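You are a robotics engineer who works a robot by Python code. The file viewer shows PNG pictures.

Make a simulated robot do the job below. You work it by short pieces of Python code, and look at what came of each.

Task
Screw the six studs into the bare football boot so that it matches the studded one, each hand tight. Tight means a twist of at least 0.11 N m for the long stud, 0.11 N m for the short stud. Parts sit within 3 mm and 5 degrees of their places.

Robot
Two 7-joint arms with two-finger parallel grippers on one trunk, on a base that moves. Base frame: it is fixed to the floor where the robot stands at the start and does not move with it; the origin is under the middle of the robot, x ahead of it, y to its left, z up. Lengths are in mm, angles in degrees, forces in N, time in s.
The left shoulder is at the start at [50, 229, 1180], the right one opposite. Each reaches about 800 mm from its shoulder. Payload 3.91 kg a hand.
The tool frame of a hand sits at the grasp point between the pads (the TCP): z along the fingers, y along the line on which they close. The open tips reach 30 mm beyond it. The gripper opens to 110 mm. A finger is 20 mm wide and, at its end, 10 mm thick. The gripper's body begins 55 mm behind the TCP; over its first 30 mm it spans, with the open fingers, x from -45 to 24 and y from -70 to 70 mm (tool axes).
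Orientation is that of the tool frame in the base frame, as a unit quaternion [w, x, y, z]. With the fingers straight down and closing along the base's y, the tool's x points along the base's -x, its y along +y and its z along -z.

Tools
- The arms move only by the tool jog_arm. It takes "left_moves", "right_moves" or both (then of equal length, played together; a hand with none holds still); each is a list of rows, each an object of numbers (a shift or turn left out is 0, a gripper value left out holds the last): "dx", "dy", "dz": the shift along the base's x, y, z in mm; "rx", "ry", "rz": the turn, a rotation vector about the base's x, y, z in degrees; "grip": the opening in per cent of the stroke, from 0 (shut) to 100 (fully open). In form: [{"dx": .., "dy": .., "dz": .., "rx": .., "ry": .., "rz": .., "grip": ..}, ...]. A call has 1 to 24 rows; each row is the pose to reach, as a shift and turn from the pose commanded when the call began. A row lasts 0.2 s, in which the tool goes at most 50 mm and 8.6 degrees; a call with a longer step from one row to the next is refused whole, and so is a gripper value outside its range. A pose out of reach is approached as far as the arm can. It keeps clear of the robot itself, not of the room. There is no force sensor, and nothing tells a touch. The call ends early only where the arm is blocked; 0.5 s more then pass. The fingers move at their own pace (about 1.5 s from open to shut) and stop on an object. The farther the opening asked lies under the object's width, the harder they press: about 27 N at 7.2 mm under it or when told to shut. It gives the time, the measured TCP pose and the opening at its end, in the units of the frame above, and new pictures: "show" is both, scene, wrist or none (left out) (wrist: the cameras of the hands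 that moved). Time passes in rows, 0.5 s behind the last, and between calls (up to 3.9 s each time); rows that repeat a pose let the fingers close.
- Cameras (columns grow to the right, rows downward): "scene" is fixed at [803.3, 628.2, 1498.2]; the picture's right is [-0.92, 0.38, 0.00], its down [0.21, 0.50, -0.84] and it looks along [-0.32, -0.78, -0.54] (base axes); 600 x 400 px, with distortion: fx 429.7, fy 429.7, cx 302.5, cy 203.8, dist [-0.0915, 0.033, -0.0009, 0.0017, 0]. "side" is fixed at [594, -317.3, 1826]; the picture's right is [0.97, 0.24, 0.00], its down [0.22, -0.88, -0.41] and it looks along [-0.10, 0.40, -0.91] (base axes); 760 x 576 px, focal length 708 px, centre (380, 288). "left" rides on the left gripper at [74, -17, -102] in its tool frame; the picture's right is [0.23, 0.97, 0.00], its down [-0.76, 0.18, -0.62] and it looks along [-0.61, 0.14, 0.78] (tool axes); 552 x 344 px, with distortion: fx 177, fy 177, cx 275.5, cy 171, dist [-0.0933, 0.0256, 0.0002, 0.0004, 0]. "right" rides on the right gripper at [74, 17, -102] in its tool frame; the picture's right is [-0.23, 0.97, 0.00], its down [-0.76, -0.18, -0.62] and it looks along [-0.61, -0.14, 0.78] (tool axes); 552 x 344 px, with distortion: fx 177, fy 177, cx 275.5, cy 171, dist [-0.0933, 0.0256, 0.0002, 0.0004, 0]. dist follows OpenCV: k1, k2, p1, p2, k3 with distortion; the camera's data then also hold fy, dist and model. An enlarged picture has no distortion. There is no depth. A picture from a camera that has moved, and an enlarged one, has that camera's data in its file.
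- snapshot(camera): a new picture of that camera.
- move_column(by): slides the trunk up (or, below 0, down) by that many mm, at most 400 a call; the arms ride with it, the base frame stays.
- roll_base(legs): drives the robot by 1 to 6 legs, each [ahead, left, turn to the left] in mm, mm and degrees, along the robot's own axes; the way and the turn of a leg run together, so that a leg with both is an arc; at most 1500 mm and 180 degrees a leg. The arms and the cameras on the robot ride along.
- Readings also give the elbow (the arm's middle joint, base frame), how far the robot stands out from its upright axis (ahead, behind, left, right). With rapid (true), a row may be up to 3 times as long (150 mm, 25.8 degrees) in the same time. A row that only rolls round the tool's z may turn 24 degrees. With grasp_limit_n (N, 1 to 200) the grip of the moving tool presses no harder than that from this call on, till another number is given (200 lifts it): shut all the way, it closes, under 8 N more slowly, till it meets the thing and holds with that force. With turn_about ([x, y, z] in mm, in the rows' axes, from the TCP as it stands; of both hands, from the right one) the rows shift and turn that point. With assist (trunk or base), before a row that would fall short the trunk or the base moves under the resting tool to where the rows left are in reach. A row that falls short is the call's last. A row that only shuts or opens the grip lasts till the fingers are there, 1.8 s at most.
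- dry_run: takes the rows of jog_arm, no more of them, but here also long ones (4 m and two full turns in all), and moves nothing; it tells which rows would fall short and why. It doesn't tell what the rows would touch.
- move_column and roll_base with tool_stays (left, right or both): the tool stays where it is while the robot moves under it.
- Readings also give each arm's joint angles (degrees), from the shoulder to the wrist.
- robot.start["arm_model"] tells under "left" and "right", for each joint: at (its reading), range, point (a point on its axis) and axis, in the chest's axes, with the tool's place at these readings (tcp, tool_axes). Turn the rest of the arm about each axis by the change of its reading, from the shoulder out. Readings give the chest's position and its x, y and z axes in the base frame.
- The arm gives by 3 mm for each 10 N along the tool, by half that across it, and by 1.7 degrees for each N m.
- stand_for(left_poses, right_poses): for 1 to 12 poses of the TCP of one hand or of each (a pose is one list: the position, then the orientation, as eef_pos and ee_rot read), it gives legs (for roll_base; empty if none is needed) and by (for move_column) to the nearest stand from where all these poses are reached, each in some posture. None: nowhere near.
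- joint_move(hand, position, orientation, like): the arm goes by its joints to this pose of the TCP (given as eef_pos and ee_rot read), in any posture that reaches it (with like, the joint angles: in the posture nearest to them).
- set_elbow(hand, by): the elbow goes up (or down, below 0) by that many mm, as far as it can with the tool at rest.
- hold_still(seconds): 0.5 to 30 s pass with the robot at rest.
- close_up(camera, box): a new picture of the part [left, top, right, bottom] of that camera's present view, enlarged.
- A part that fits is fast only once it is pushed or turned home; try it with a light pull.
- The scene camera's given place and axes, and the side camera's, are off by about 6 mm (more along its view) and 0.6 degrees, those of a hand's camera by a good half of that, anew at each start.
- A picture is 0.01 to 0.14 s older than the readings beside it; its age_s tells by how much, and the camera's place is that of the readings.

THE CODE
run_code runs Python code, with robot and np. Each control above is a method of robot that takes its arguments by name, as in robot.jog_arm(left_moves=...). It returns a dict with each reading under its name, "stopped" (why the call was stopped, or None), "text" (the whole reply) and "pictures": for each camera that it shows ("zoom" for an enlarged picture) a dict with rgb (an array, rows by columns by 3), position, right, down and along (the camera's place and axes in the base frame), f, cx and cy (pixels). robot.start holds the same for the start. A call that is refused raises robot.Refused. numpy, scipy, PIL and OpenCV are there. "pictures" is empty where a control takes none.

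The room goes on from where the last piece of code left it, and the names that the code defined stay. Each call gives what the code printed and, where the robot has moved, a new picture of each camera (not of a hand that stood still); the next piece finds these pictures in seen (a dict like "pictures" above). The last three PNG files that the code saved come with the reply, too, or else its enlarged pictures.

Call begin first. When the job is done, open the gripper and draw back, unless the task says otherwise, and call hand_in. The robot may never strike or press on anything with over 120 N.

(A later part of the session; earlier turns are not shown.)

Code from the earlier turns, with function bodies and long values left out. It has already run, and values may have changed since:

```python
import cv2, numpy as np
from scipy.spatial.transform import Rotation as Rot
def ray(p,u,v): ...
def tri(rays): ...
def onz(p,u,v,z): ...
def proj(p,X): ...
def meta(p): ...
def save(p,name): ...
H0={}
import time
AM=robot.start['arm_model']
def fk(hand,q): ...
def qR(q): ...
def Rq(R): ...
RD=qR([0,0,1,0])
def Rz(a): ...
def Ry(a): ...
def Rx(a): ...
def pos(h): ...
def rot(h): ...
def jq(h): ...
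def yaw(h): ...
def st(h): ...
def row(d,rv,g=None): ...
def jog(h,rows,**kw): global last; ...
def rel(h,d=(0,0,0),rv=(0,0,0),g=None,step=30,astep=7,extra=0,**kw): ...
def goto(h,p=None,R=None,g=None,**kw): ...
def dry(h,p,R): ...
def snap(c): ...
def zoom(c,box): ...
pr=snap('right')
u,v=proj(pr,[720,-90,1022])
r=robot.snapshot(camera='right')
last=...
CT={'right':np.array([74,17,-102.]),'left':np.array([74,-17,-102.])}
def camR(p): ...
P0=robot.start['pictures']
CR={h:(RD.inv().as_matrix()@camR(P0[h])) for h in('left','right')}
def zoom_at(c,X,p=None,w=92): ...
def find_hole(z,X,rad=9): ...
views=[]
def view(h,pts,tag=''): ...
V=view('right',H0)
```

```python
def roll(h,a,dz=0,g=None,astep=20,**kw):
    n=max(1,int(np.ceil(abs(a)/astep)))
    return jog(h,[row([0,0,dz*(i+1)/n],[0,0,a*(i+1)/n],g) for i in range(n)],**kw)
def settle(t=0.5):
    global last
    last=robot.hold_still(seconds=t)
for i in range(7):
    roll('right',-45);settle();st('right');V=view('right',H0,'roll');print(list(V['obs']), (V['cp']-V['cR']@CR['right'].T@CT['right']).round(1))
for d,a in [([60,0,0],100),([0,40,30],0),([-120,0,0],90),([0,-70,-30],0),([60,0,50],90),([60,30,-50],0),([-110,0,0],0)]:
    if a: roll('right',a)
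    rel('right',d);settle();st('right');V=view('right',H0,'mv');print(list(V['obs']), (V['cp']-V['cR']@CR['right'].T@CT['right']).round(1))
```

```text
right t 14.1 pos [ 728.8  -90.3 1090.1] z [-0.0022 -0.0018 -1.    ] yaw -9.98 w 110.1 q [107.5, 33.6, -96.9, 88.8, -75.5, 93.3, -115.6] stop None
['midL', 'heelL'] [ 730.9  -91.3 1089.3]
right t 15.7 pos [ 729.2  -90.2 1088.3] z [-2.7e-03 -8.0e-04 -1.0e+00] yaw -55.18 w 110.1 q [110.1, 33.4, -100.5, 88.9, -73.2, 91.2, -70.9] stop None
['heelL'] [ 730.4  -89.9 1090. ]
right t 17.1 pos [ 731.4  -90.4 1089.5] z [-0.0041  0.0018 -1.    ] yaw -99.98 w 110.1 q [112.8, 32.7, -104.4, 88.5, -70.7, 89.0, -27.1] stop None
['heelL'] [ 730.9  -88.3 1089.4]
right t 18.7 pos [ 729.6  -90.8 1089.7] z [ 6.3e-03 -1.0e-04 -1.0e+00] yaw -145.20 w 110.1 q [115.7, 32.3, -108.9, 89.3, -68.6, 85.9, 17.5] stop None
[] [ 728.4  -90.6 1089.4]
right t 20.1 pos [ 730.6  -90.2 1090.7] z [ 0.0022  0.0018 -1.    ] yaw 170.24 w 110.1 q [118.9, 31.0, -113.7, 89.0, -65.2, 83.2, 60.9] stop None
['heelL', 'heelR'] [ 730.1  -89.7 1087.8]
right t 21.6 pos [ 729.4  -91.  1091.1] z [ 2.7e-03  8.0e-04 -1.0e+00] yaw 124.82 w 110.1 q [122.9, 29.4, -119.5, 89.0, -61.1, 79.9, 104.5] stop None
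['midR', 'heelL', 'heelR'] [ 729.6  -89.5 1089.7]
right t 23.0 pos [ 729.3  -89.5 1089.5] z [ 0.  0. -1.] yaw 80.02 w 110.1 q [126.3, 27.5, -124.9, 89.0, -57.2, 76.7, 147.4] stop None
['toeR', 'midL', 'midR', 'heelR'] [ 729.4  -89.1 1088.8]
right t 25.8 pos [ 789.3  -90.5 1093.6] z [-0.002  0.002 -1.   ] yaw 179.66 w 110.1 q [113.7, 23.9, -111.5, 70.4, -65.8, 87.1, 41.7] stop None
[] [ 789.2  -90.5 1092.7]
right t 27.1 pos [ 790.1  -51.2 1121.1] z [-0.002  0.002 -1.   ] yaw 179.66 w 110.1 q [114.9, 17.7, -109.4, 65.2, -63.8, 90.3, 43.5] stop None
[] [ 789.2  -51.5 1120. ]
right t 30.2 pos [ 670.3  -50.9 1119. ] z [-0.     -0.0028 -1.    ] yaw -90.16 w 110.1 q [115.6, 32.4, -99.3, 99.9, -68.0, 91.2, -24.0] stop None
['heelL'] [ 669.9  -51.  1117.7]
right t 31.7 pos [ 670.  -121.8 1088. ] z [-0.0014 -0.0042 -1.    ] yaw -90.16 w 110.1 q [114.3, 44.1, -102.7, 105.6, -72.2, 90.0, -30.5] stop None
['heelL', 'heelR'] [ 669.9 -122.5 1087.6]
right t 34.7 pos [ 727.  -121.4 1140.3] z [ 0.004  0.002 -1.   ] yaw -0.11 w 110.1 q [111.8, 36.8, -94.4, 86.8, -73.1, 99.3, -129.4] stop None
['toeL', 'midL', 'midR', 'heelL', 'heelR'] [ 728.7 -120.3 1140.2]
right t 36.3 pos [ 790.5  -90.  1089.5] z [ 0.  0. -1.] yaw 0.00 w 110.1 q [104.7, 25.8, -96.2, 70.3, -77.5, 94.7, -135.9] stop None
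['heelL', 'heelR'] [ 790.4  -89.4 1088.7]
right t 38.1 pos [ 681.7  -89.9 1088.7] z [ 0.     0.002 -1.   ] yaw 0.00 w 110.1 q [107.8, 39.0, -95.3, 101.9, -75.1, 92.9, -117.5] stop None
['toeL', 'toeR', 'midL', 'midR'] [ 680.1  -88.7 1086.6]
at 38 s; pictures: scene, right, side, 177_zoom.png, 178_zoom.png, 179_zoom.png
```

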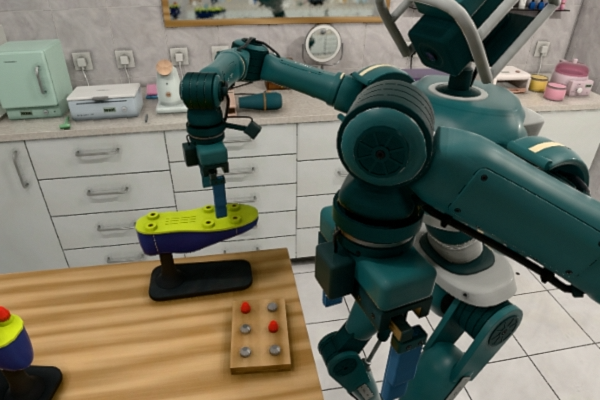

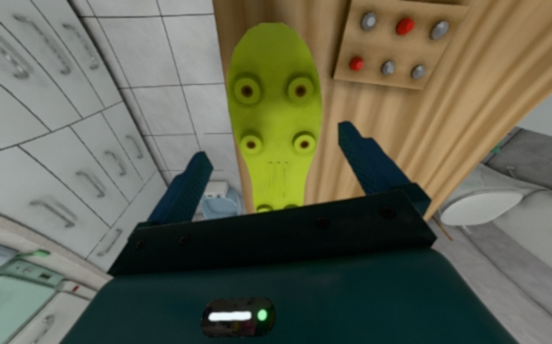

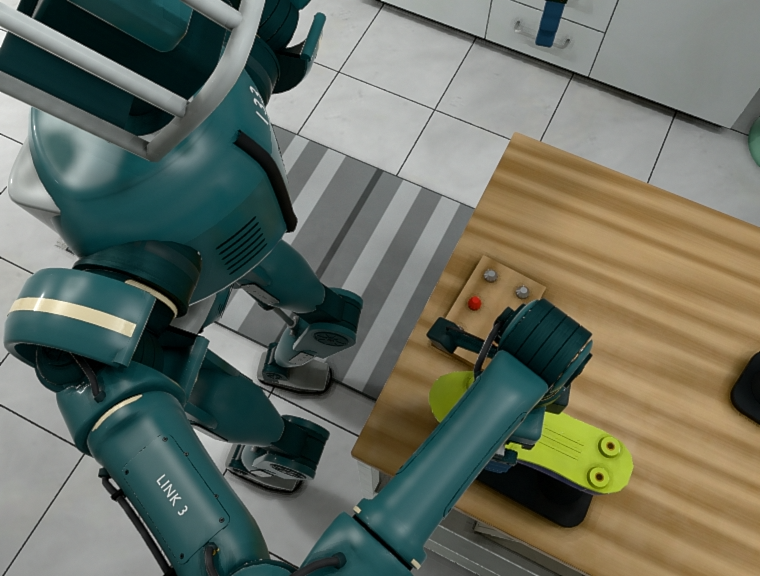

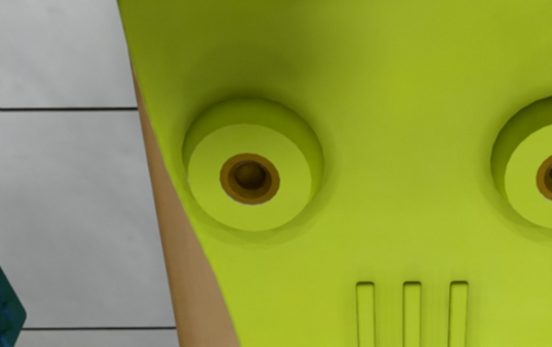

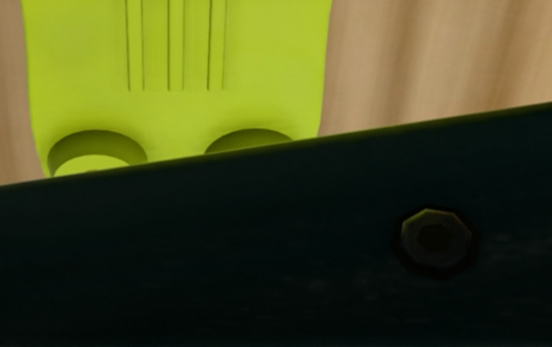

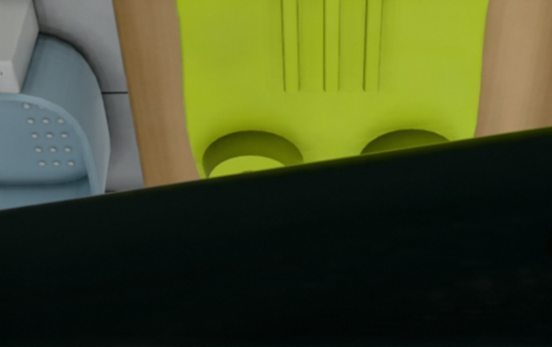

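```python
from scipy.optimize import least_squares
# rebuild the commanded poses
c=np.array([720,-90,1130.]);a=0;L=[(c.copy(),a)]
c+=[10,0,-40];a+=35;L.append((c.copy(),a))
for i in range(7): a-=45;L.append((c.copy(),a))
for d,b in [([60,0,0],100),([0,40,30],0),([-120,0,0],90),([0,-70,-30],0),([60,0,50],90),([60,30,-50],0),([-110,0,0],0)]:
    c+=d;a+=b;L.append((c.copy(),a))
assert len(L)==len(views)
dp=np.array([V['pos']-l[0] for V,l in zip(views,L)]);print(dp.mean(0),dp.std(0))
dc=np.array([V['cp']-V['cR']@CR['right'].T@CT['right']-l[0] for V,l in zip(views,L)]);print(dc.mean(0),dc.std(0))
df=np.array([np.array(V['chest'])+np.array(V['cax']).T@fk('right',V['q'])[0]-l[0] for V,l in zip(views,L)]);print(df.mean(0),df.std(0))
dr=np.array([(V['rot']*(Rz(l[1])*RD).inv()).as_rotvec(degrees=True) for V,l in zip(views,L)]);print(dr.mean(0),dr.std(0))
off=(dp.mean(0)+dc.mean(0))/2;roff=Rot.from_rotvec(dr.mean(0),degrees=True)
for V,l in zip(views,L): V['cmd']=(l[0]+off,roff*Rz(l[1])*RD)
cmd={'right':[L[-1][0]+off,roff*Rz(L[-1][1])*RD],'left':[pos('left'),rot('left')]}
def jog(h,rows,**kw):
    global last
    last=robot.jog_arm(**{h+'_moves':rows},**kw)
    r=rows[-1]
    cmd[h]=[cmd[h][0]+[r['dx'],r['dy'],r['dz']],Rot.from_rotvec([r['rx'],r['ry'],r['rz']],degrees=True)*cmd[h][1]]
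    if last['stopped']:
        print('STOPPED',last['stopped'],'cmd',cmd[h][0].round(1),'now',pos(h));cmd[h]=[pos(h),rot(h)]
    return last
def goto(h,p=None,R=None,g=None,**kw):
    d=np.zeros(3) if p is None else np.array(p,float)-cmd[h][0]
    rv=np.zeros(3) if R is None else (R*cmd[h][1].inv()).as_rotvec(degrees=True)
    return rel(h,d,rv,g,**kw)
keys=list(H0)
def bundle(vs,sp=0.3,sr=0.08,verbose=True):
    vs=[V for V in vs if V['obs']]
    def res(x,parts=False):
        Hs=x[:18].reshape(6,3);ct=CT['right']+x[18:21];cr=CR['right']@Rot.from_rotvec(x[21:24],degrees=True).as_matrix()
        r=[];pr=[x[18:21]/3,x[21:24]/0.5]
        for i,V in enumerate(vs):
            e=x[24+6*i:30+6*i];p=V['cmd'][0]+e[:3];R=(Rot.from_rotvec(e[3:],degrees=True)*V['cmd'][1]).as_matrix()
            pr+= [e[:3]/sp,e[3:]/sr]
            for k,o in V['obs'].items():
                c=cr.T@(R.T@(Hs[keys.index(k)]-p)-ct)
                r.append((c[:2]/c[2]-o[:2])*c[2])
        if parts: return np.array(r)
        return np.concatenate([np.concatenate(r)/0.12]+pr)
    x0=np.concatenate([np.array([H0[k] for k in keys]).ravel(),np.zeros(6+6*len(vs))])
    s=least_squares(res,x0,loss='soft_l1');x=s.x
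    cov=np.linalg.inv(s.jac.T@s.jac);sd=np.sqrt(np.diag(cov))
    if verbose:
        print('rms',res(x,True).std(),'max',np.abs(res(x,True)).max());print(x[:18].reshape(6,3).round(2));print('cam',x[18:24].round(2),sd[18:24].round(2));print(x[24:].reshape(-1,6).round(2))
    return {k:x[3*i:3*i+3] for i,k in enumerate(keys)},CT['right']+x[18:21],CR['right']@Rot.from_rotvec(x[21:24],degrees=True).as_matrix()
H1,ct1,cr1=bundle(views)
```

```text
[-0.29375 -0.65     0.01875] [1.1283111  0.60930288 1.33987814]
[-0.2254802  -0.04538102 -0.83727359] [0.69006562 1.16513931 1.34812345]
[-0.59477427 -0.80146856 -0.45276037] [0.85831343 0.88950586 1.52195039]
[ 0.00932262 -0.00289476 -0.10601011] [0.10410256 0.14800059 0.14726587]
rms 0.056852402170699416 max 0.21828780435260112
[[ 650.41  -56.99 1037.22]
 [ 640.59 -100.19 1037.42]
 [ 702.08  -60.61 1037.33]
 [ 690.36 -112.48 1037.34]
 [ 806.25  -91.18 1037.07]
 [ 797.9  -127.69 1037.16]]
cam [-1.04  3.32  0.15 -0.28  0.42  0.08] [0.56 0.63 3.01 0.15 0.2  0.23]
[[-0.02  1.06  0.14  0.04  0.01 -0.16]
 [-0.18 -0.49  0.57 -0.01  0.03  0.01]
 [ 0.41 -0.1  -0.08 -0.    0.    0.05]
 [-0.38 -0.12 -0.11 -0.01  0.03 -0.01]
 [ 0.55  0.18  0.    0.01 -0.02  0.02]
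 [ 0.18  0.46  0.08  0.02 -0.02  0.03]
 [-0.02 -0.05  0.11 -0.    0.01 -0.04]
 [ 0.05  0.03 -0.28  0.01 -0.02  0.07]
 [ 0.06 -0.94  0.3  -0.05 -0.05 -0.06]
 [-0.25 -0.51 -0.59 -0.03  0.08 -0.02]
 [-1.    0.12  0.16  0.01 -0.01  0.03]
 [-0.17 -0.03  0.01 -0.01  0.01 -0.  ]
 [ 1.39  0.48 -1.    0.01 -0.01  0.01]]
at 38 s; pictures: none, as the robot has not moved
```

```python
CAL={'right':(ct1,cr1),'left':(CT['left'],CR['left'])}
def cal(p,h,pose=None):
    pp,R=pose or cmd[h];ct,cr=CAL[h];q=dict(p)
    M=R.as_matrix()@cr
    q['position']=pp+R.apply(ct);q['right'],q['down'],q['along']=M.T
    return q
def view(h,pts,tag=''):
    p0=snap(h);p=cal(p0,h);obs={}
    for k,X in pts.items():
        z=zoom_at(h,X,p)
        if z is None: continue
        z=cal(z,h)
        f=find_hole(z,X,rad=7)
        if f is None or abs(f[2]-1)>0.04: continue
        obs[k]=((f[0][0]-z['cx'])/z['f'],(f[0][1]-z['cy'])/z['f'],f[1])
    V=dict(h=h,cp=np.array(p0['position']),cR=camR(p0),pos=pos(h),rot=rot(h),q=jq(h),chest=last['chest position'],cax=last['chest axes'],obs=obs,tag=tag,cmd=(cmd[h][0].copy(),cmd[h][1]))
    views.append(V);return V
t0=time.time()
goto('right',[690,-85,1092],Rz(35)*RD);settle();V=view('right',H1,'roll2');print(list(V['obs']))
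for i in range(7):
    roll('right',-45);settle();V=view('right',H1,'roll2');print(list(V['obs']),jq('right'))
rel('right',[70,-10,0]);settle();V=view('right',H1,'roll3');print(list(V['obs']))
for i in range(7):
    roll('right',43);settle();V=view('right',H1,'roll3');print(list(V['obs']),jq('right'))
print(time.time()-t0)
H0=dict(H1)
H1,ct1,cr1=bundle(views,sp=0.5,sr=0.1)
```

```text
['toeL', 'toeR', 'midL', 'midR', 'heelL', 'heelR']
['toeL', 'toeR', 'midL', 'midR', 'heelR'] [108.7, 37.1, -96.1, 99.2, -74.6, 92.8, -108.6]
['toeL', 'toeR', 'midL', 'midR', 'heelR'] [111.4, 36.8, -99.7, 99.2, -72.7, 90.7, -64.3]
['toeL', 'toeR', 'midL', 'midR', 'heelL', 'heelR'] [114.0, 36.2, -103.2, 98.7, -70.7, 88.7, -20.1]
['toeL', 'toeR', 'midL', 'midR', 'heelR'] [118.7, 35.2, -109.1, 98.8, -67.2, 85.2, 23.2]
['toeL', 'toeR', 'midL', 'midR'] [121.4, 34.5, -112.9, 98.8, -65.0, 82.6, 67.0]
['toeL', 'toeR', 'midL', 'midR', 'heelL', 'heelR'] [126.1, 32.4, -119.2, 98.8, -61.1, 78.9, 110.3]
['toeL', 'toeR', 'midL', 'midR', 'heelL', 'heelR'] [130.9, 29.9, -126.1, 99.0, -56.4, 74.4, 152.8]
['toeL', 'toeR', 'midR', 'heelL', 'heelR']
['toeL', 'midL', 'heelL', 'heelR'] [120.7, 26.5, -119.9, 80.2, -60.2, 81.4, 100.8]
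['midL', 'midR', 'heelL', 'heelR'] [117.1, 28.1, -113.7, 80.3, -64.9, 84.8, 59.6]
['toeL', 'toeR', 'midL', 'midR', 'heelL', 'heelR'] [114.8, 28.7, -109.9, 80.0, -67.4, 87.0, 17.5]
['toeL', 'midL', 'midR', 'heelL', 'heelR'] [111.7, 29.7, -104.7, 80.3, -71.1, 89.7, -24.4]
['toeL', 'toeR', 'midL', 'midR', 'heelL', 'heelR'] [109.3, 30.4, -101.1, 80.6, -73.7, 91.5, -66.3]
['midL', 'midR', 'heelL', 'heelR'] [107.5, 30.6, -98.2, 80.3, -75.4, 93.1, -109.1]
['midL', 'midR', 'heelL', 'heelR'] [106.1, 30.7, -95.9, 80.1, -76.7, 94.5, -152.1]
68.10312104225159
rms 0.03200002863003653 max 0.12403950981547061
[[ 649.67  -56.62 1035.84]
 [ 639.88 -100.21 1035.87]
 [ 701.8   -60.19 1035.91]
 [ 690.03 -112.49 1035.89]
 [ 806.82  -90.88 1035.97]
 [ 798.54 -127.69 1035.99]]
cam [-0.2   3.59  0.08 -0.39  0.48 -0.04] [0.32 0.33 3.   0.05 0.13 0.16]
[[-0.3   1.22  0.26  0.03  0.02 -0.22]
 [-0.21 -0.46  0.38 -0.    0.04 -0.02]
 [ 0.32 -0.03 -0.32  0.    0.02  0.03]
 [-0.56 -0.04 -0.25 -0.    0.03 -0.  ]
 [ 0.45  0.39 -0.05  0.01 -0.01  0.02]
 [ 0.26  0.71  0.13  0.02 -0.02  0.05]
 [ 0.14  0.11 -0.    0.01  0.   -0.04]
 [ 0.13  0.13 -0.54  0.   -0.05  0.05]
 [-0.23 -0.87  0.14 -0.03 -0.   -0.05]
 [-0.28 -0.97 -1.37 -0.02  0.06 -0.03]
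 [-1.23  0.05  0.4  -0.   -0.03 -0.01]
 [ 0.06  0.18  0.09  0.   -0.    0.01]
 [ 0.98  0.51 -1.61  0.01 -0.   -0.  ]
 [ 0.18  0.03 -0.86  0.02  0.12  0.12]
 [ 0.13 -0.01  0.08 -0.01 -0.04 -0.07]
 [-0.26 -0.01 -0.08  0.    0.02  0.05]
 [ 0.73 -0.08  0.04 -0.02  0.02 -0.05]
 [-0.06  0.16  0.24  0.03  0.06  0.16]
 [ 0.88 -0.33 -0.01  0.02 -0.03  0.1 ]
 [-0.03  0.13  0.85 -0.01 -0.02  0.05]
 [ 0.03  0.19  0.4   0.    0.02 -0.06]
 [ 0.35 -1.17 -0.8  -0.04 -0.04 -0.01]
 [-0.16 -0.81 -0.14 -0.02  0.01 -0.01]
 [-0.52 -0.59  0.07 -0.01  0.    0.01]
 [-0.18  0.29 -0.   -0.02  0.    0.02]
 [-0.12 -0.01  0.3  -0.02 -0.01  0.05]
 [-0.42 -0.56  0.11 -0.01 -0.08 -0.28]
 [ 0.22  0.26  0.23  0.01 -0.04 -0.07]
 [-0.08  0.54  0.02  0.03  0.01  0.04]]
at 63 s; pictures: scene, right, side, 315_zoom.png, 316_zoom.png, 317_zoom.png
```

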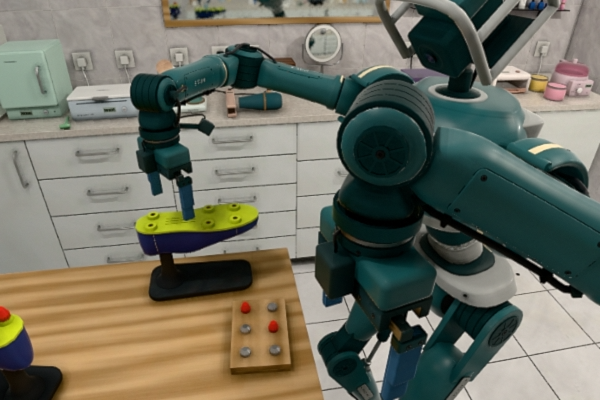

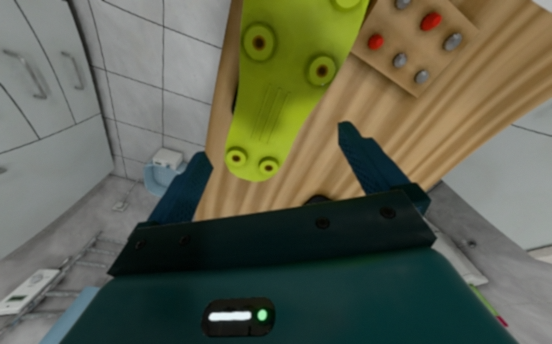

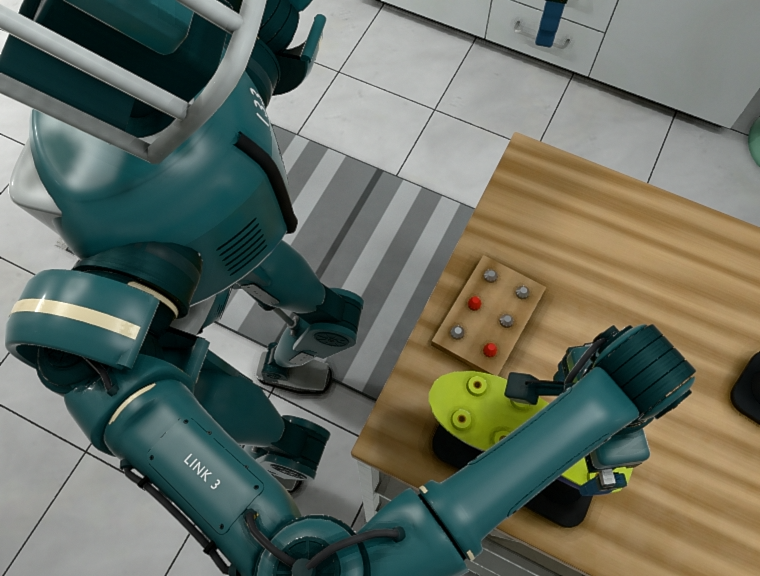

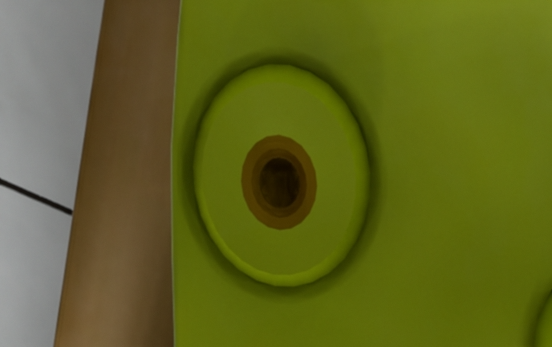

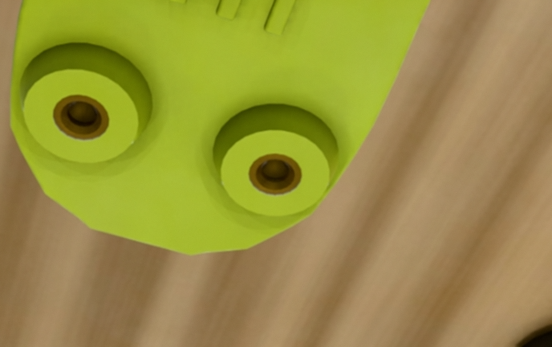

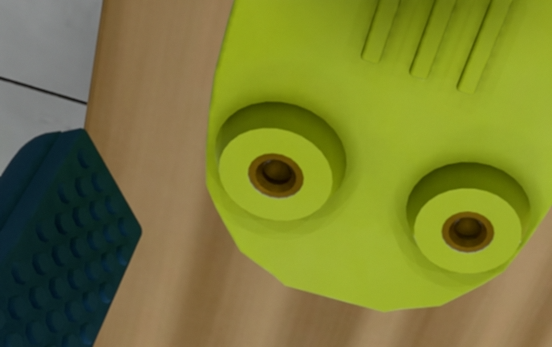

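```python
CAL['right']=(ct1,cr1)
rel('right',[0,0,20]);roll('right',-90-((cmd['right'][1]*RD.inv()).as_rotvec(degrees=True)[2]))
goto('right',[660,110,1112],Rz(-90)*RD);goto('right',[660,110,1010]);settle();st('right');print(last['right_elbow'])
p=cal(snap('right'),'right')
def tp(h,v): return cmd[h][0]+cmd[h][1].apply(v)
zf=[]
for s in(-1,1):
    z=cal(zoom_at('right',tp('right',[0,s*55,25]),p),'right');zf.append(z)
    im=z['rgb'].copy()
    for x in(-10,10):
        u,v=proj(z,tp('right',[x,s*55,30]));print(s,x,u,v);cv2.circle(im,(int(u),int(v)),3,(255,0,0),1)
    save(im,f'tip{s}.png')
```

```text
right t 68.7 pos [ 661.2  108.9 1011. ] z [-0.0042  0.0014 -1.    ] yaw -90.00 w 110.1 q [107.0, 4.8, -106.2, 87.9, -71.9, 76.6, -11.8] stop None
[582.4, -172.4, 1264.7]
-1 -10 319.9507204555735 206.91198047104365
-1 10 262.6951887909752 103.12857636120108
1 -10 258.89390021090736 223.42719046247646
1 10 257.32707218771213 96.41062275779905
at 69 s; pictures: scene, right, side, tip-1.png, tip1.png
```

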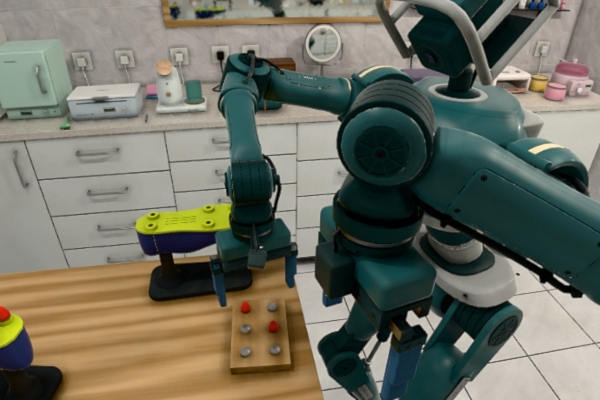

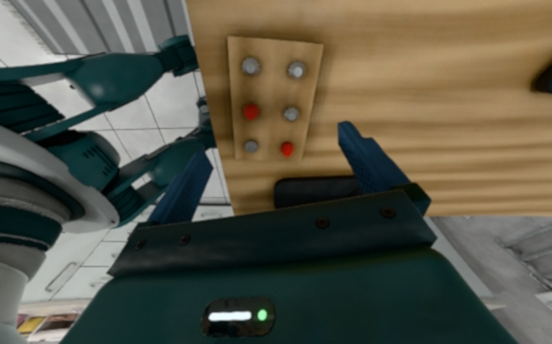

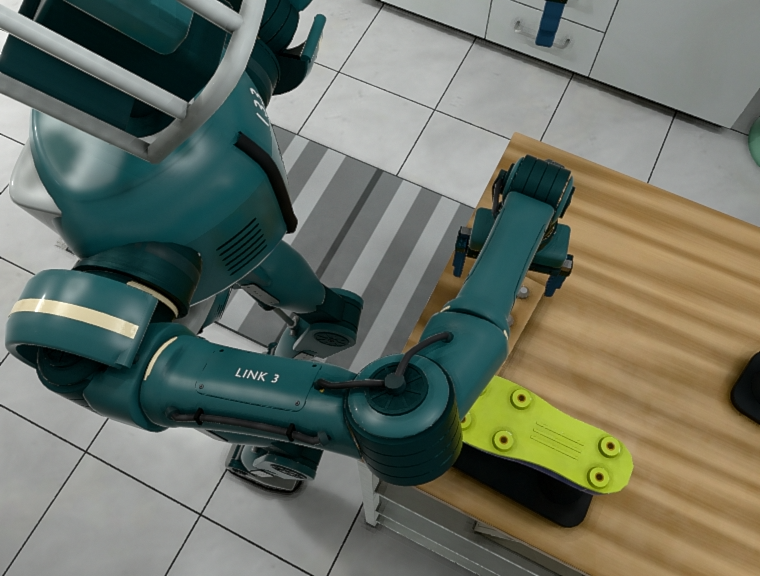

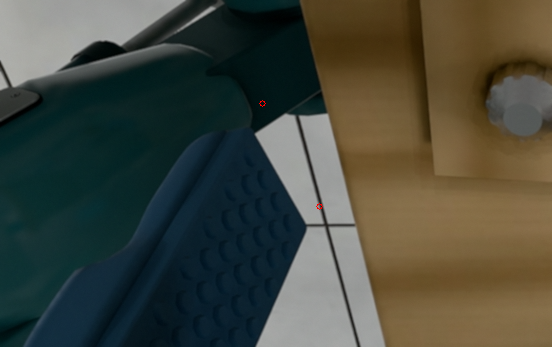

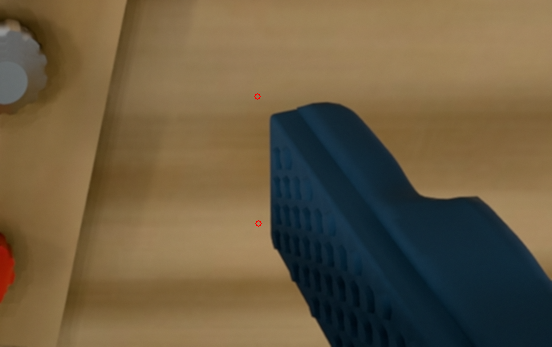

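```python
def toolray(z,u,v,h='right'):
    ct,cr=CAL[h];d=cr@np.array([(u-z['cx'])/z['f'],(v-z['cy'])/z['f'],1]);return ct,d
def toolplane(z,u,v,ax,val,h='right'):
    o,d=toolray(z,u,v,h);return o+d*(val-o[ax])/d[ax]
for z,s,pts in[(zf[0],-1,[(252,130),(307,226)]),(zf[1],1,[(271,114),(272,244)])]:
    for q in pts: print(toolplane(z,*q,1,s*55.05).round(2))
jog('right',[row([0,0,0],[0,0,0],27)]);settle();st('right')
p=cal(snap('right'),'right')
zt=cal(zoom_at('right',tp('right',[0,0,25]),p),'right')
zA=cal(zoom('right',[215,20,335,95]),'right')
zB=cal(zoom('right',[215,90,335,165]),'right')
```

```text
[  9.2  -55.05  23.76]
[ -9.09 -55.05  23.82]
[10.25 55.05 23.61]
[-9.58 55.05 23.33]
right t 70.6 pos [ 660.3  108.7 1010.1] z [-0.0042  0.0014 -1.    ] yaw -90.00 w 29.4 q [107.0, 4.8, -106.2, 87.9, -71.9, 76.6, -11.8] stop None
at 71 s; pictures: scene, right, side, 331_zoom.png, 332_zoom.png, 333_zoom.png
```

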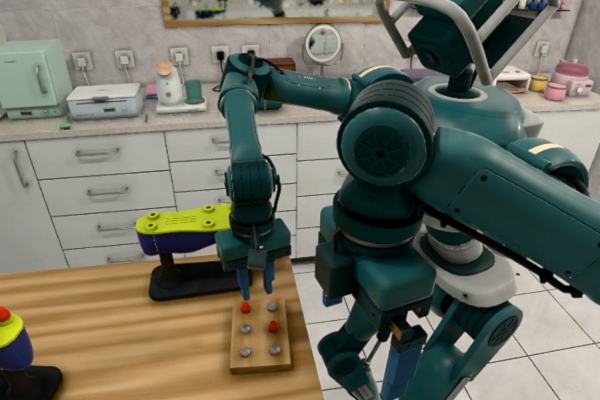

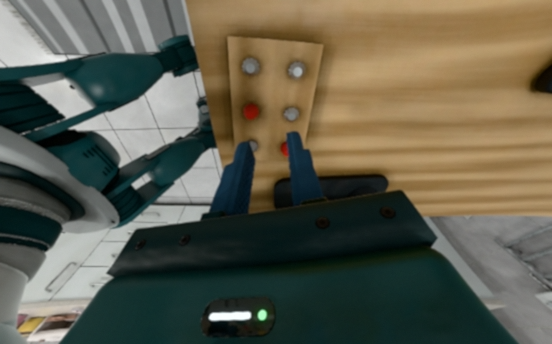

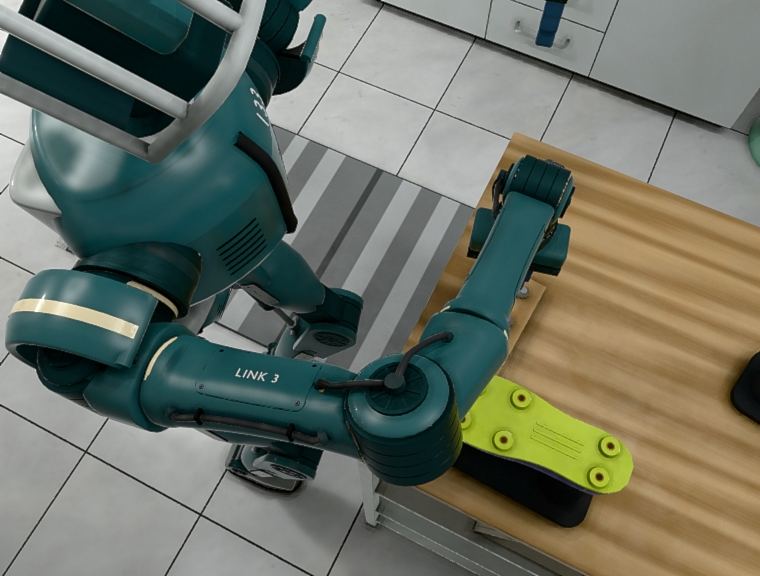

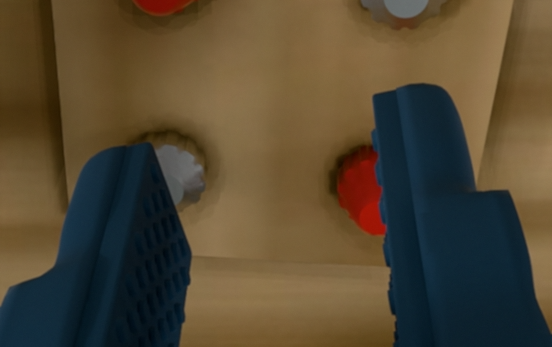

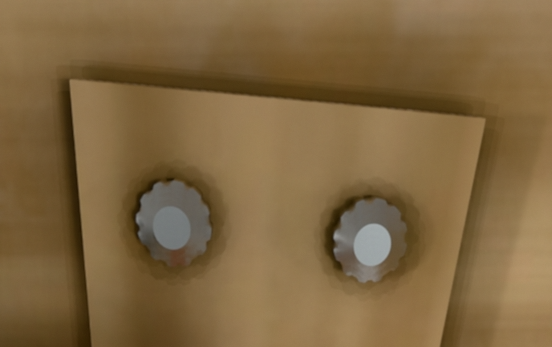

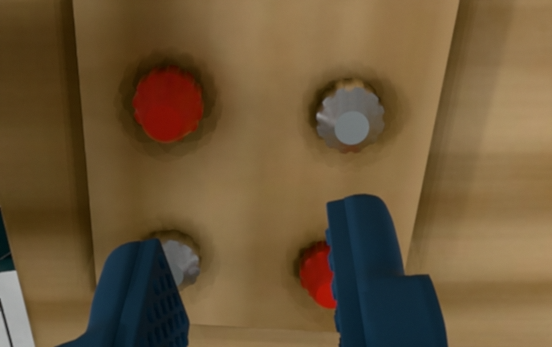

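```python
for (za,qa,qb,s) in[(zf[0],(252,130),(152,143),-1),(zf[0],(307,226),(191,250),-1),(zf[1],(271,114),(373,95),1)]:
    o,d1=toolray(za,*qa);_,d2=toolray(zt,*qb)
    X,e=tri([(o-[0,s*110.1/2,0],d1/np.linalg.norm(d1)),(o-[0,s*29.4/2,0],d2/np.linalg.norm(d2))]);print(X.round(2),e)
jog('right',[row([0,0,0],[0,0,0],100)])
goto('right',[660,75,985]);settle();st('right')
p=cal(snap('right'),'right')
zC=cal(zoom_at('right',[645,100,895],p,w=170),'right')
goto('right',[660,110,985],Rz(-170)*RD);settle();st('right')
p=cal(snap('right'),'right')
zD=cal(zoom_at('right',[660,100,895],p,w=170),'right')
```

```text
[ 8.42 -1.12 25.7 ] [0.19269625720282213, 0.19269625720283381]
[-10.22  -1.19  25.91] [0.20897650937406742, 0.20897650937407963]
[ 9.12  0.55 25.57] [0.12189544329884405, 0.12189544329882543]
right t 73.3 pos [659.8  74.  986.1] z [-0.0042  0.0014 -1.    ] yaw -90.00 w 109.8 q [105.4, 10.4, -108.8, 93.6, -75.1, 73.7, -11.8] stop None
right t 76.6 pos [659.5 109.2 985.8] z [ 4.e-04 -4.e-03 -1.e+00] yaw -169.90 w 109.8 q [109.9, 1.9, -114.4, 87.9, -67.7, 68.8, 67.0] stop None
at 77 s; pictures: scene, right, side, 339_zoom.png, 343_zoom.png
```

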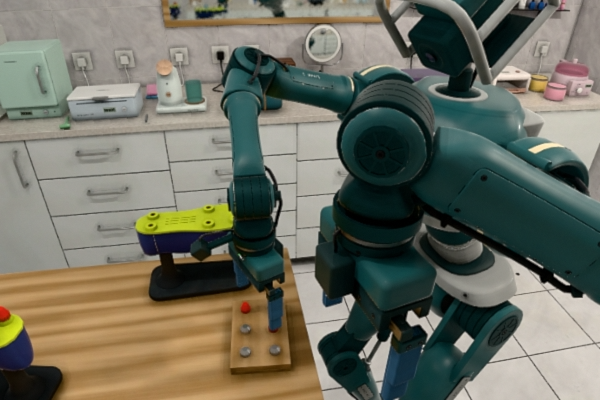

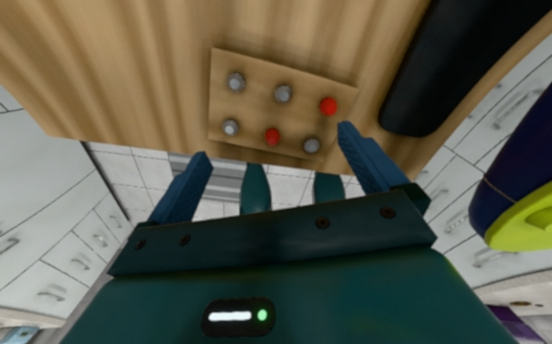

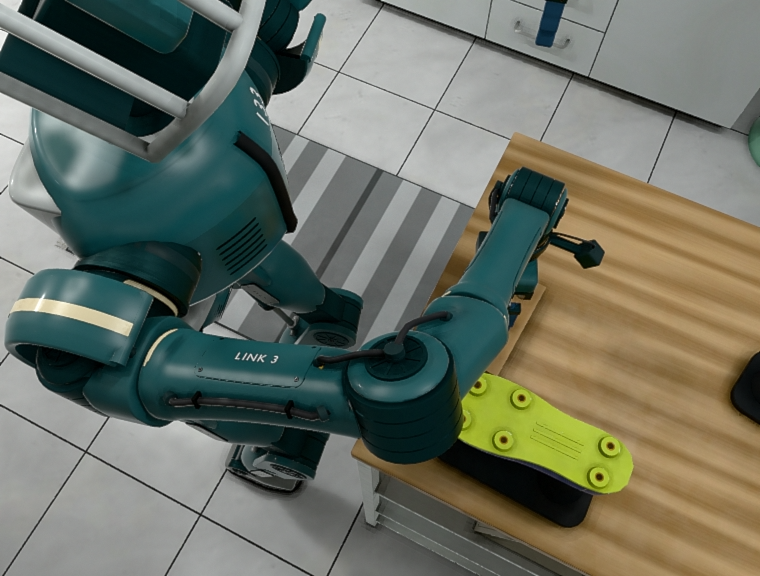

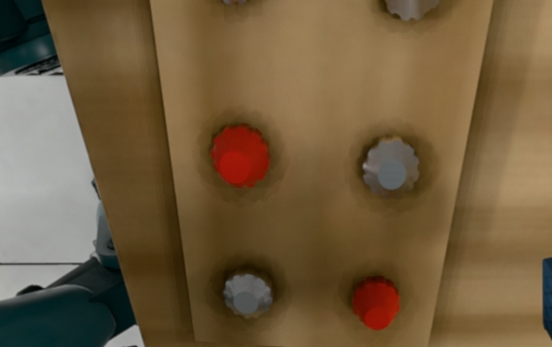

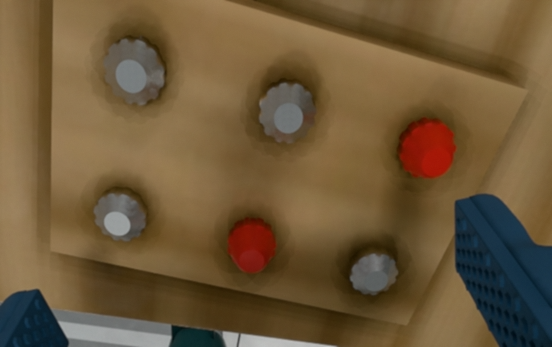

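```python
o={'g3':[(zA,372.5,244.5),(zD,130.5,76)],'g4':[(zA,172,228),(zD,116.5,224)],'g2':[(zB,351,128),(zC,392,174),(zD,288.5,117.5)],
'r2':[(zC,236,167),(zD,250,259)],'r1':[(zC,376,317),(zD,433,163)],'g1':[(zC,245,304),(zD,374,282.5)],
'cA':[(zA,484,118),(zD,53,-40)],'cB':[(zA,69,79),(zD,50,250)],'cC':[(zC,193,341),(zD,409,324)]}
S1={}
for k,l in o.items():
    X,e=tri([ray(*a) for a in l]);S1[k]=X;print(k,X.round(1),np.round(e,2))
goto('right',[660,110,985],Rz(-105)*RD)
# left hand to look from the side, low
dry('left',[660,330,960],Rz(-90)*Ry(-45)*RD)
```

```text
g3 [697.8 145.  897.1] [0.22 0.22]
g4 [648.3 160.2 898. ] [0.33 0.33]
g2 [682.6  95.1 896.7] [0.26 0.28 0.16]
r2 [634.  110.6 904.4] [0.22 0.22]
r1 [667.4  46.9 904.7] [0.24 0.24]
g1 [618.8  62.  901. ] [0.42 0.42]
cA [728.8 164.1 888. ] [0.9 0.9]
cB [631.6 194.4 884. ] [0.24 0.24]
cC [582.   39.4 879.8] [0.09 0.09]
left hand would fall short: row 1 (row 1: joint 7 at its end (1 is at the shoulder); short by 158.0 mm and 61.0 degrees; another posture of the arm reaches the last pose; with assist the robot looks for a place from which the rows are in reach)
at 79 s; pictures: scene, right, side
```

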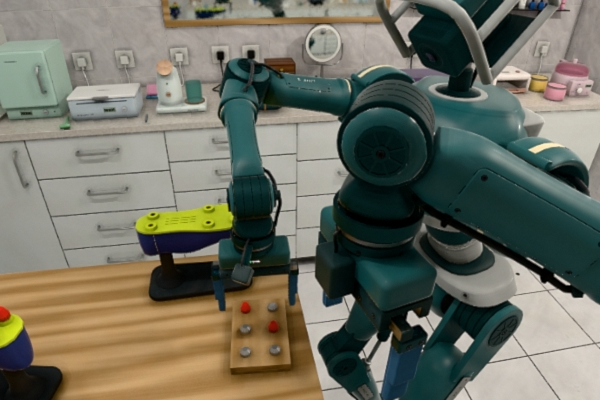

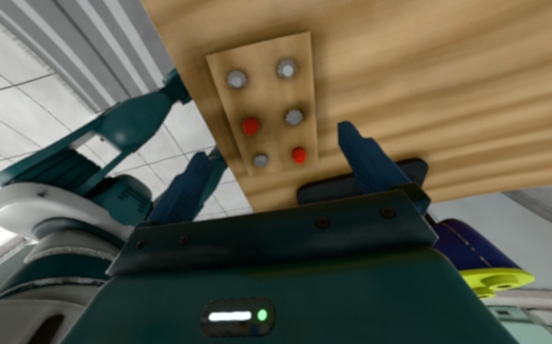

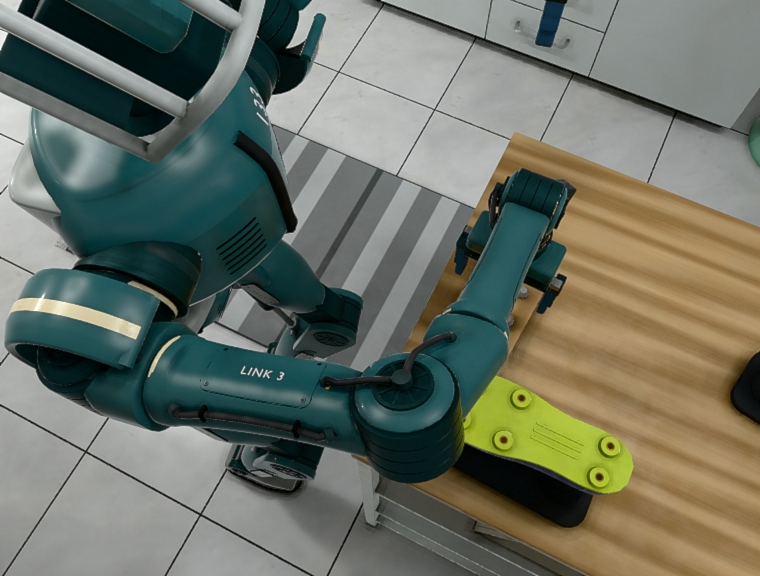

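```python
def ik(h,p,R,q0,wq=0.05):
    ch=np.array(last['chest position']);CA=np.array(last['chest axes']).T
    pt=CA.T@(np.array(p)-ch);Rt=CA.T@R.as_matrix();rg=np.array(AM[h]['range'])
    def f(q):
        a,b,_=fk(h,q);return np.concatenate([a-pt,Rot.from_matrix(b@Rt.T).as_rotvec(degrees=True)*3,wq*(q-q0)*[1,1,1,1,.5,.5,.1]])
    s=least_squares(f,np.clip(q0,rg[:,0]+4,rg[:,1]-4),bounds=(rg[:,0]+3,rg[:,1]-3))
    return s.x.round(1),np.linalg.norm(s.fun[:6]).round(1),(ch+CA@fk(h,s.x)[2][3]).round(0)
def frame(z,x):
    z=np.array(z,float);z/=np.linalg.norm(z);x=np.array(x,float);x-=z*(x@z);x/=np.linalg.norm(x)
    return Rot.from_matrix(np.array([x,np.cross(z,x),z]).T)
q0=np.array([70,60,-70,100,0,0,0.])
for nm,x in [('up',[0,0,1]),('down',[0,0,-1]),('near',[-1,0,0]),('far',[1,0,0])]:
    for p in([680,110,1050],[640,340,1050]):
        print(nm,p,ik('left',p,frame([0.35,-0.94,0],x),q0))
print(jq('left'))
```

```text
up [680, 110, 1050] (array([  57. ,   56.1,  -76.5,  116.9,    2.4,   10.7, -115.3]), np.float64(0.0), array([ 448.,  537., 1082.]))
up [640, 340, 1050] (array([  57.6,   88.9,  -82. ,  108.4,   10.5,   52. , -119.5]), np.float64(0.0), array([ 310.,  601., 1169.]))
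down [680, 110, 1050] (array([ 58. ,  56.2, -77.7, 116.9,   5.9,  10.8,  61.5]), np.float64(0.0), array([ 449.,  537., 1084.]))
down [640, 340, 1050] (array([ 57.6,  88.9, -82. , 108.4,  10.5,  52. ,  60.5]), np.float64(0.0), array([ 310.,  601., 1169.]))
near [680, 110, 1050] (array([ 58.5,  56.3, -78.3, 116.9,   7.6,  10.8, 149.9]), np.float64(0.0), array([ 450.,  538., 1086.]))
near [640, 340, 1050] (array([ 57.6,  88.9, -82. , 108.4,  10.5,  52. , 150.5]), np.float64(0.0), array([ 310.,  601., 1169.]))
far [680, 110, 1050] (array([ 57.5,  56.1, -77.1, 116.9,   4.1,  10.8, -26.9]), np.float64(0.0), array([ 448.,  537., 1083.]))
far [640, 340, 1050] (array([ 57.6,  88.9, -82. , 108.4,  10.5,  52. , -29.5]), np.float64(0.0), array([ 310.,  601., 1169.]))
[124.4, 63.7, -94.9, 99.5, -69.8, 112.6, -140.6]
at 79 s; pictures: none, as the robot has not moved
```

```python
RL=frame([0.35,-0.94,0],[1,0,0])
LP_BACK=np.array([690,370,1040.])
d=LP_BACK-cmd['left'][0];rv=(RL*cmd['left'][1].inv()).as_rotvec(degrees=True);print(d,rv)
r=robot.dry_run(left_moves=[row(d*f,rv*f) for f in np.linspace(0.1,1,10)]);print(r['text'])
if 'every row' in r['text']:
    goto('left',LP_BACK,RL,g=0,astep=6);st('left');print(last['left_elbow']);st('right')
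```

```text
[  49.4  -29.6 -159.5] [  21.05914278 -116.24598103 -115.74003917]
left hand would fall short: row 4, 5, 6, 7, 8, 9, 10 (row 4: joint 7 at its end (1 is at the shoulder); short by 15.0 mm and 14.0 degrees; another posture of the arm reaches the last pose; with assist the robot looks for a place from which the rows are in reach)
at 79 s; pictures: scene, side
```

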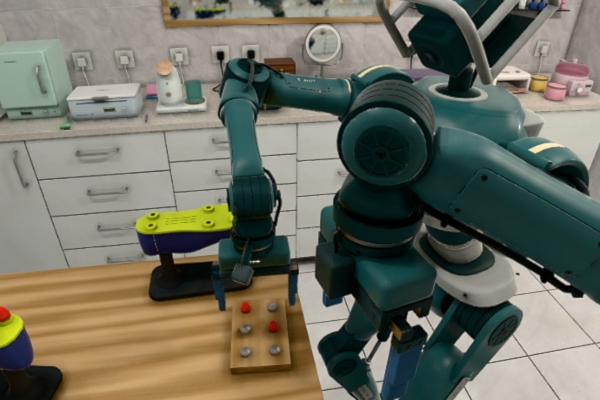

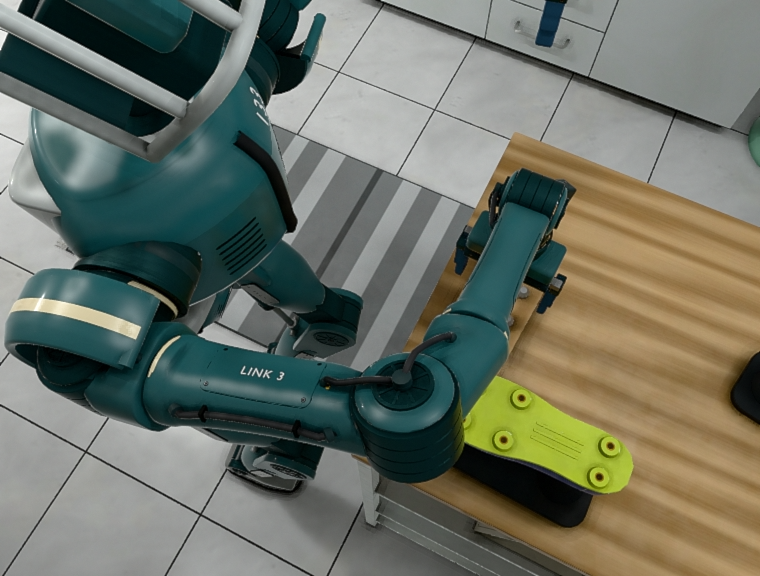

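```python
roll('left',170,g=0);st('left')
d=LP_BACK-cmd['left'][0];rv=(RL*cmd['left'][1].inv()).as_rotvec(degrees=True);print(d,rv)
r=robot.dry_run(left_moves=[row(d*f,rv*f) for f in np.linspace(0.1,1,10)]);print(r['text'])
if 'every row' in r['text']:
    goto('left',LP_BACK,RL,g=0,astep=6);st('left');print(last['left_elbow']);st('right')
```

```text
left t 81.3 pos [ 640.2  399.6 1200. ] z [-0.0042 -0.0017 -1.    ] yaw 170.24 w 0.0 q [135.3, 62.4, -109.1, 99.0, -66.0, 108.0, 27.5] stop None
[  49.4  -29.6 -159.5] [-90.73677969  -8.36684176  24.07607245]
every row is in reach
left t 84.9 pos [ 688.3  369.8 1038.7] z [ 0.3467 -0.938   0.0053] yaw -159.58 w 0.0 q [87.9, 80.2, -114.4, 93.3, 15.0, 59.9, -31.0] stop None
[359.2, 593.3, 1172.0]
right t 84.9 pos [660.  109.7 983.8] z [ 0.0012 -0.0016 -1.    ] yaw -105.11 w 109.8 q [105.0, 3.8, -109.2, 87.9, -73.7, 73.1, 3.9] stop None
at 85 s; pictures: scene, left, side
```

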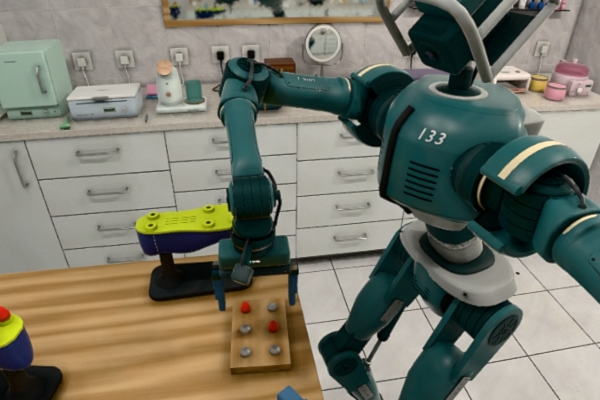

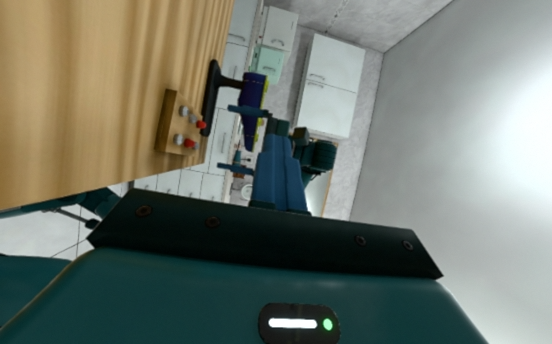

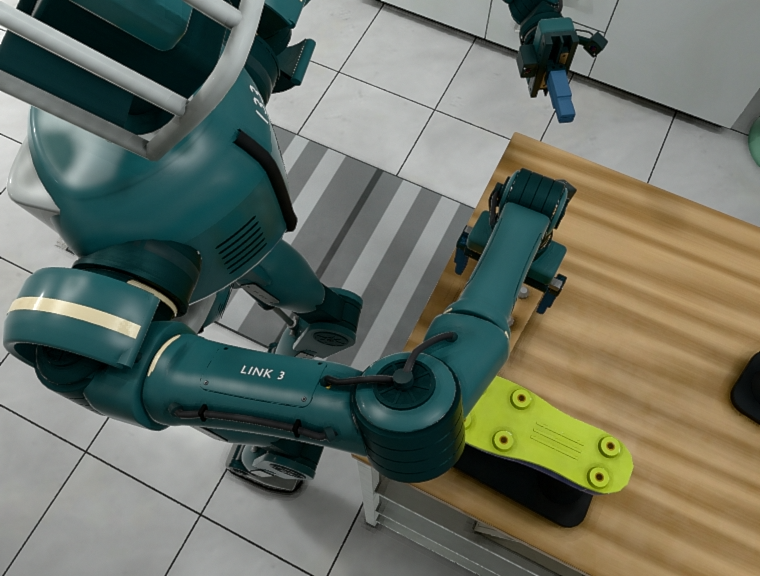

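```python
def rect(z,X,hw=35,hh=25,s=10):
    X=np.array(X,float);o=np.array(z['position']);a=X-o;D=np.linalg.norm(a);a/=D
    r=np.cross(a,[0,0,1]);r/=np.linalg.norm(r);dn=np.cross(a,r)
    xs,ys=np.meshgrid((np.arange(2*hw*s)-hw*s)/s,(np.arange(2*hh*s)-hh*s)/s)
    Pn=(X-o)+xs[...,None]*r+ys[...,None]*dn
    w=Pn@z['along'];mu=z['cx']+z['f']*(Pn@z['right'])/w;mv=z['cy']+z['f']*(Pn@z['down'])/w
    im=cv2.remap(z['rgb'],mu.astype(np.float32),mv.astype(np.float32),cv2.INTER_CUBIC)
    return dict(rgb=im,position=o,right=r,down=dn,along=a,f=D*s,cx=hw*s,cy=hh*s)
def side(X,name=None,**kw):
    p=cal(snap('left'),'left');z=cal(zoom_at('left',X,p),'left');r=rect(z,X,**kw)
    if name: save(r,name)
    return r
def own(name=None,v=(0,0,22)):
    p=cal(snap('right'),'right');z=cal(zoom_at('right',tp('right',v),p),'right')
    if name: save(z,name)
    return z
TIP=26.0
goto('left',[690,340,980],RL)
goto('right',[S1['g3'][0],S1['g3'][1],897+TIP+12],Rz(-105)*RD,g=30,step=15);settle();st('right')
zs=side(S1['g3'],'a.png');zo=own('b.png',(0,0,30));print(proj(zo,S1['g3']))
```

```text
right t 88.0 pos [697.7 144.2 934.7] z [-0.0032 -0.0024 -1.    ] yaw -105.11 w 33.1 q [96.9, -5.2, -111.3, 70.2, -75.4, 72.2, -3.4] stop None
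[279.72237656 149.50611805]
at 88 s; pictures: scene, right, left, side, a.png, b.png
```

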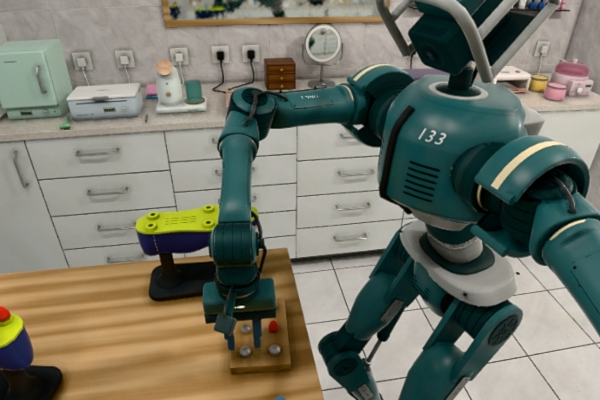

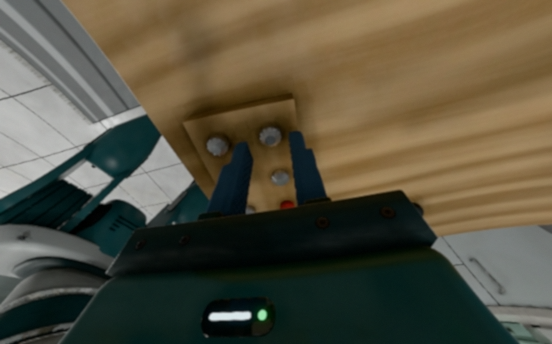

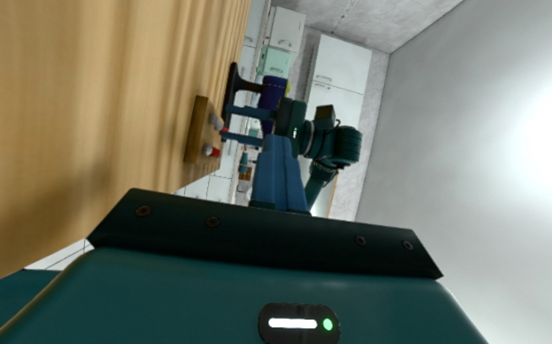

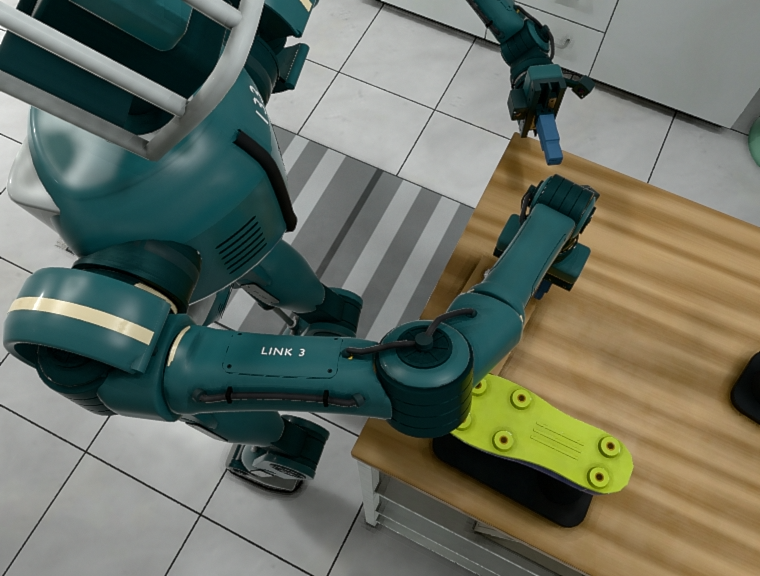

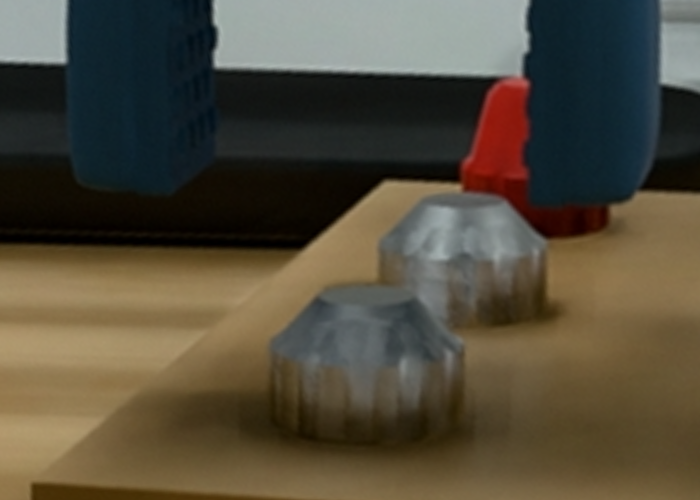

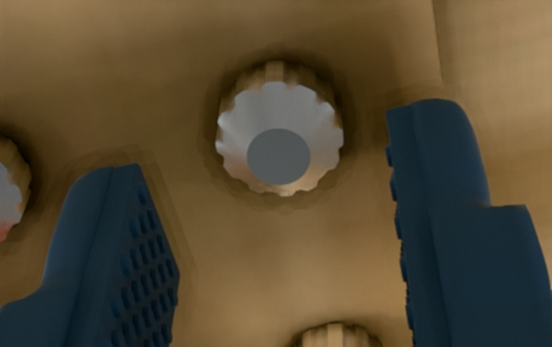

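```python
v=toolplane(zo,278.5,156,2,37.5);print(v)
X=tp('right',[v[0],v[1],0]);print(X)
goto('right',[X[0],X[1],913],step=6);settle();st('right')
zs=side(S1['g3']-[0,0,5],'a.png');zo=own('b.png',(0,0,22));print(proj(zo,tp('right',[0,0,913-897.3])))
```

```text
[-0.81647346 -0.38369301 37.5       ]
[697.23268353 144.34655368 935.        ]
right t 89.8 pos [696.4 144.3 913.7] z [-0.0032 -0.0024 -1.    ] yaw -105.11 w 33.1 q [94.7, -5.7, -112.7, 69.5, -76.7, 70.5, -3.3] stop None
[277.22122888 200.53509034]
at 90 s; pictures: scene, right, side, a.png, b.png
```

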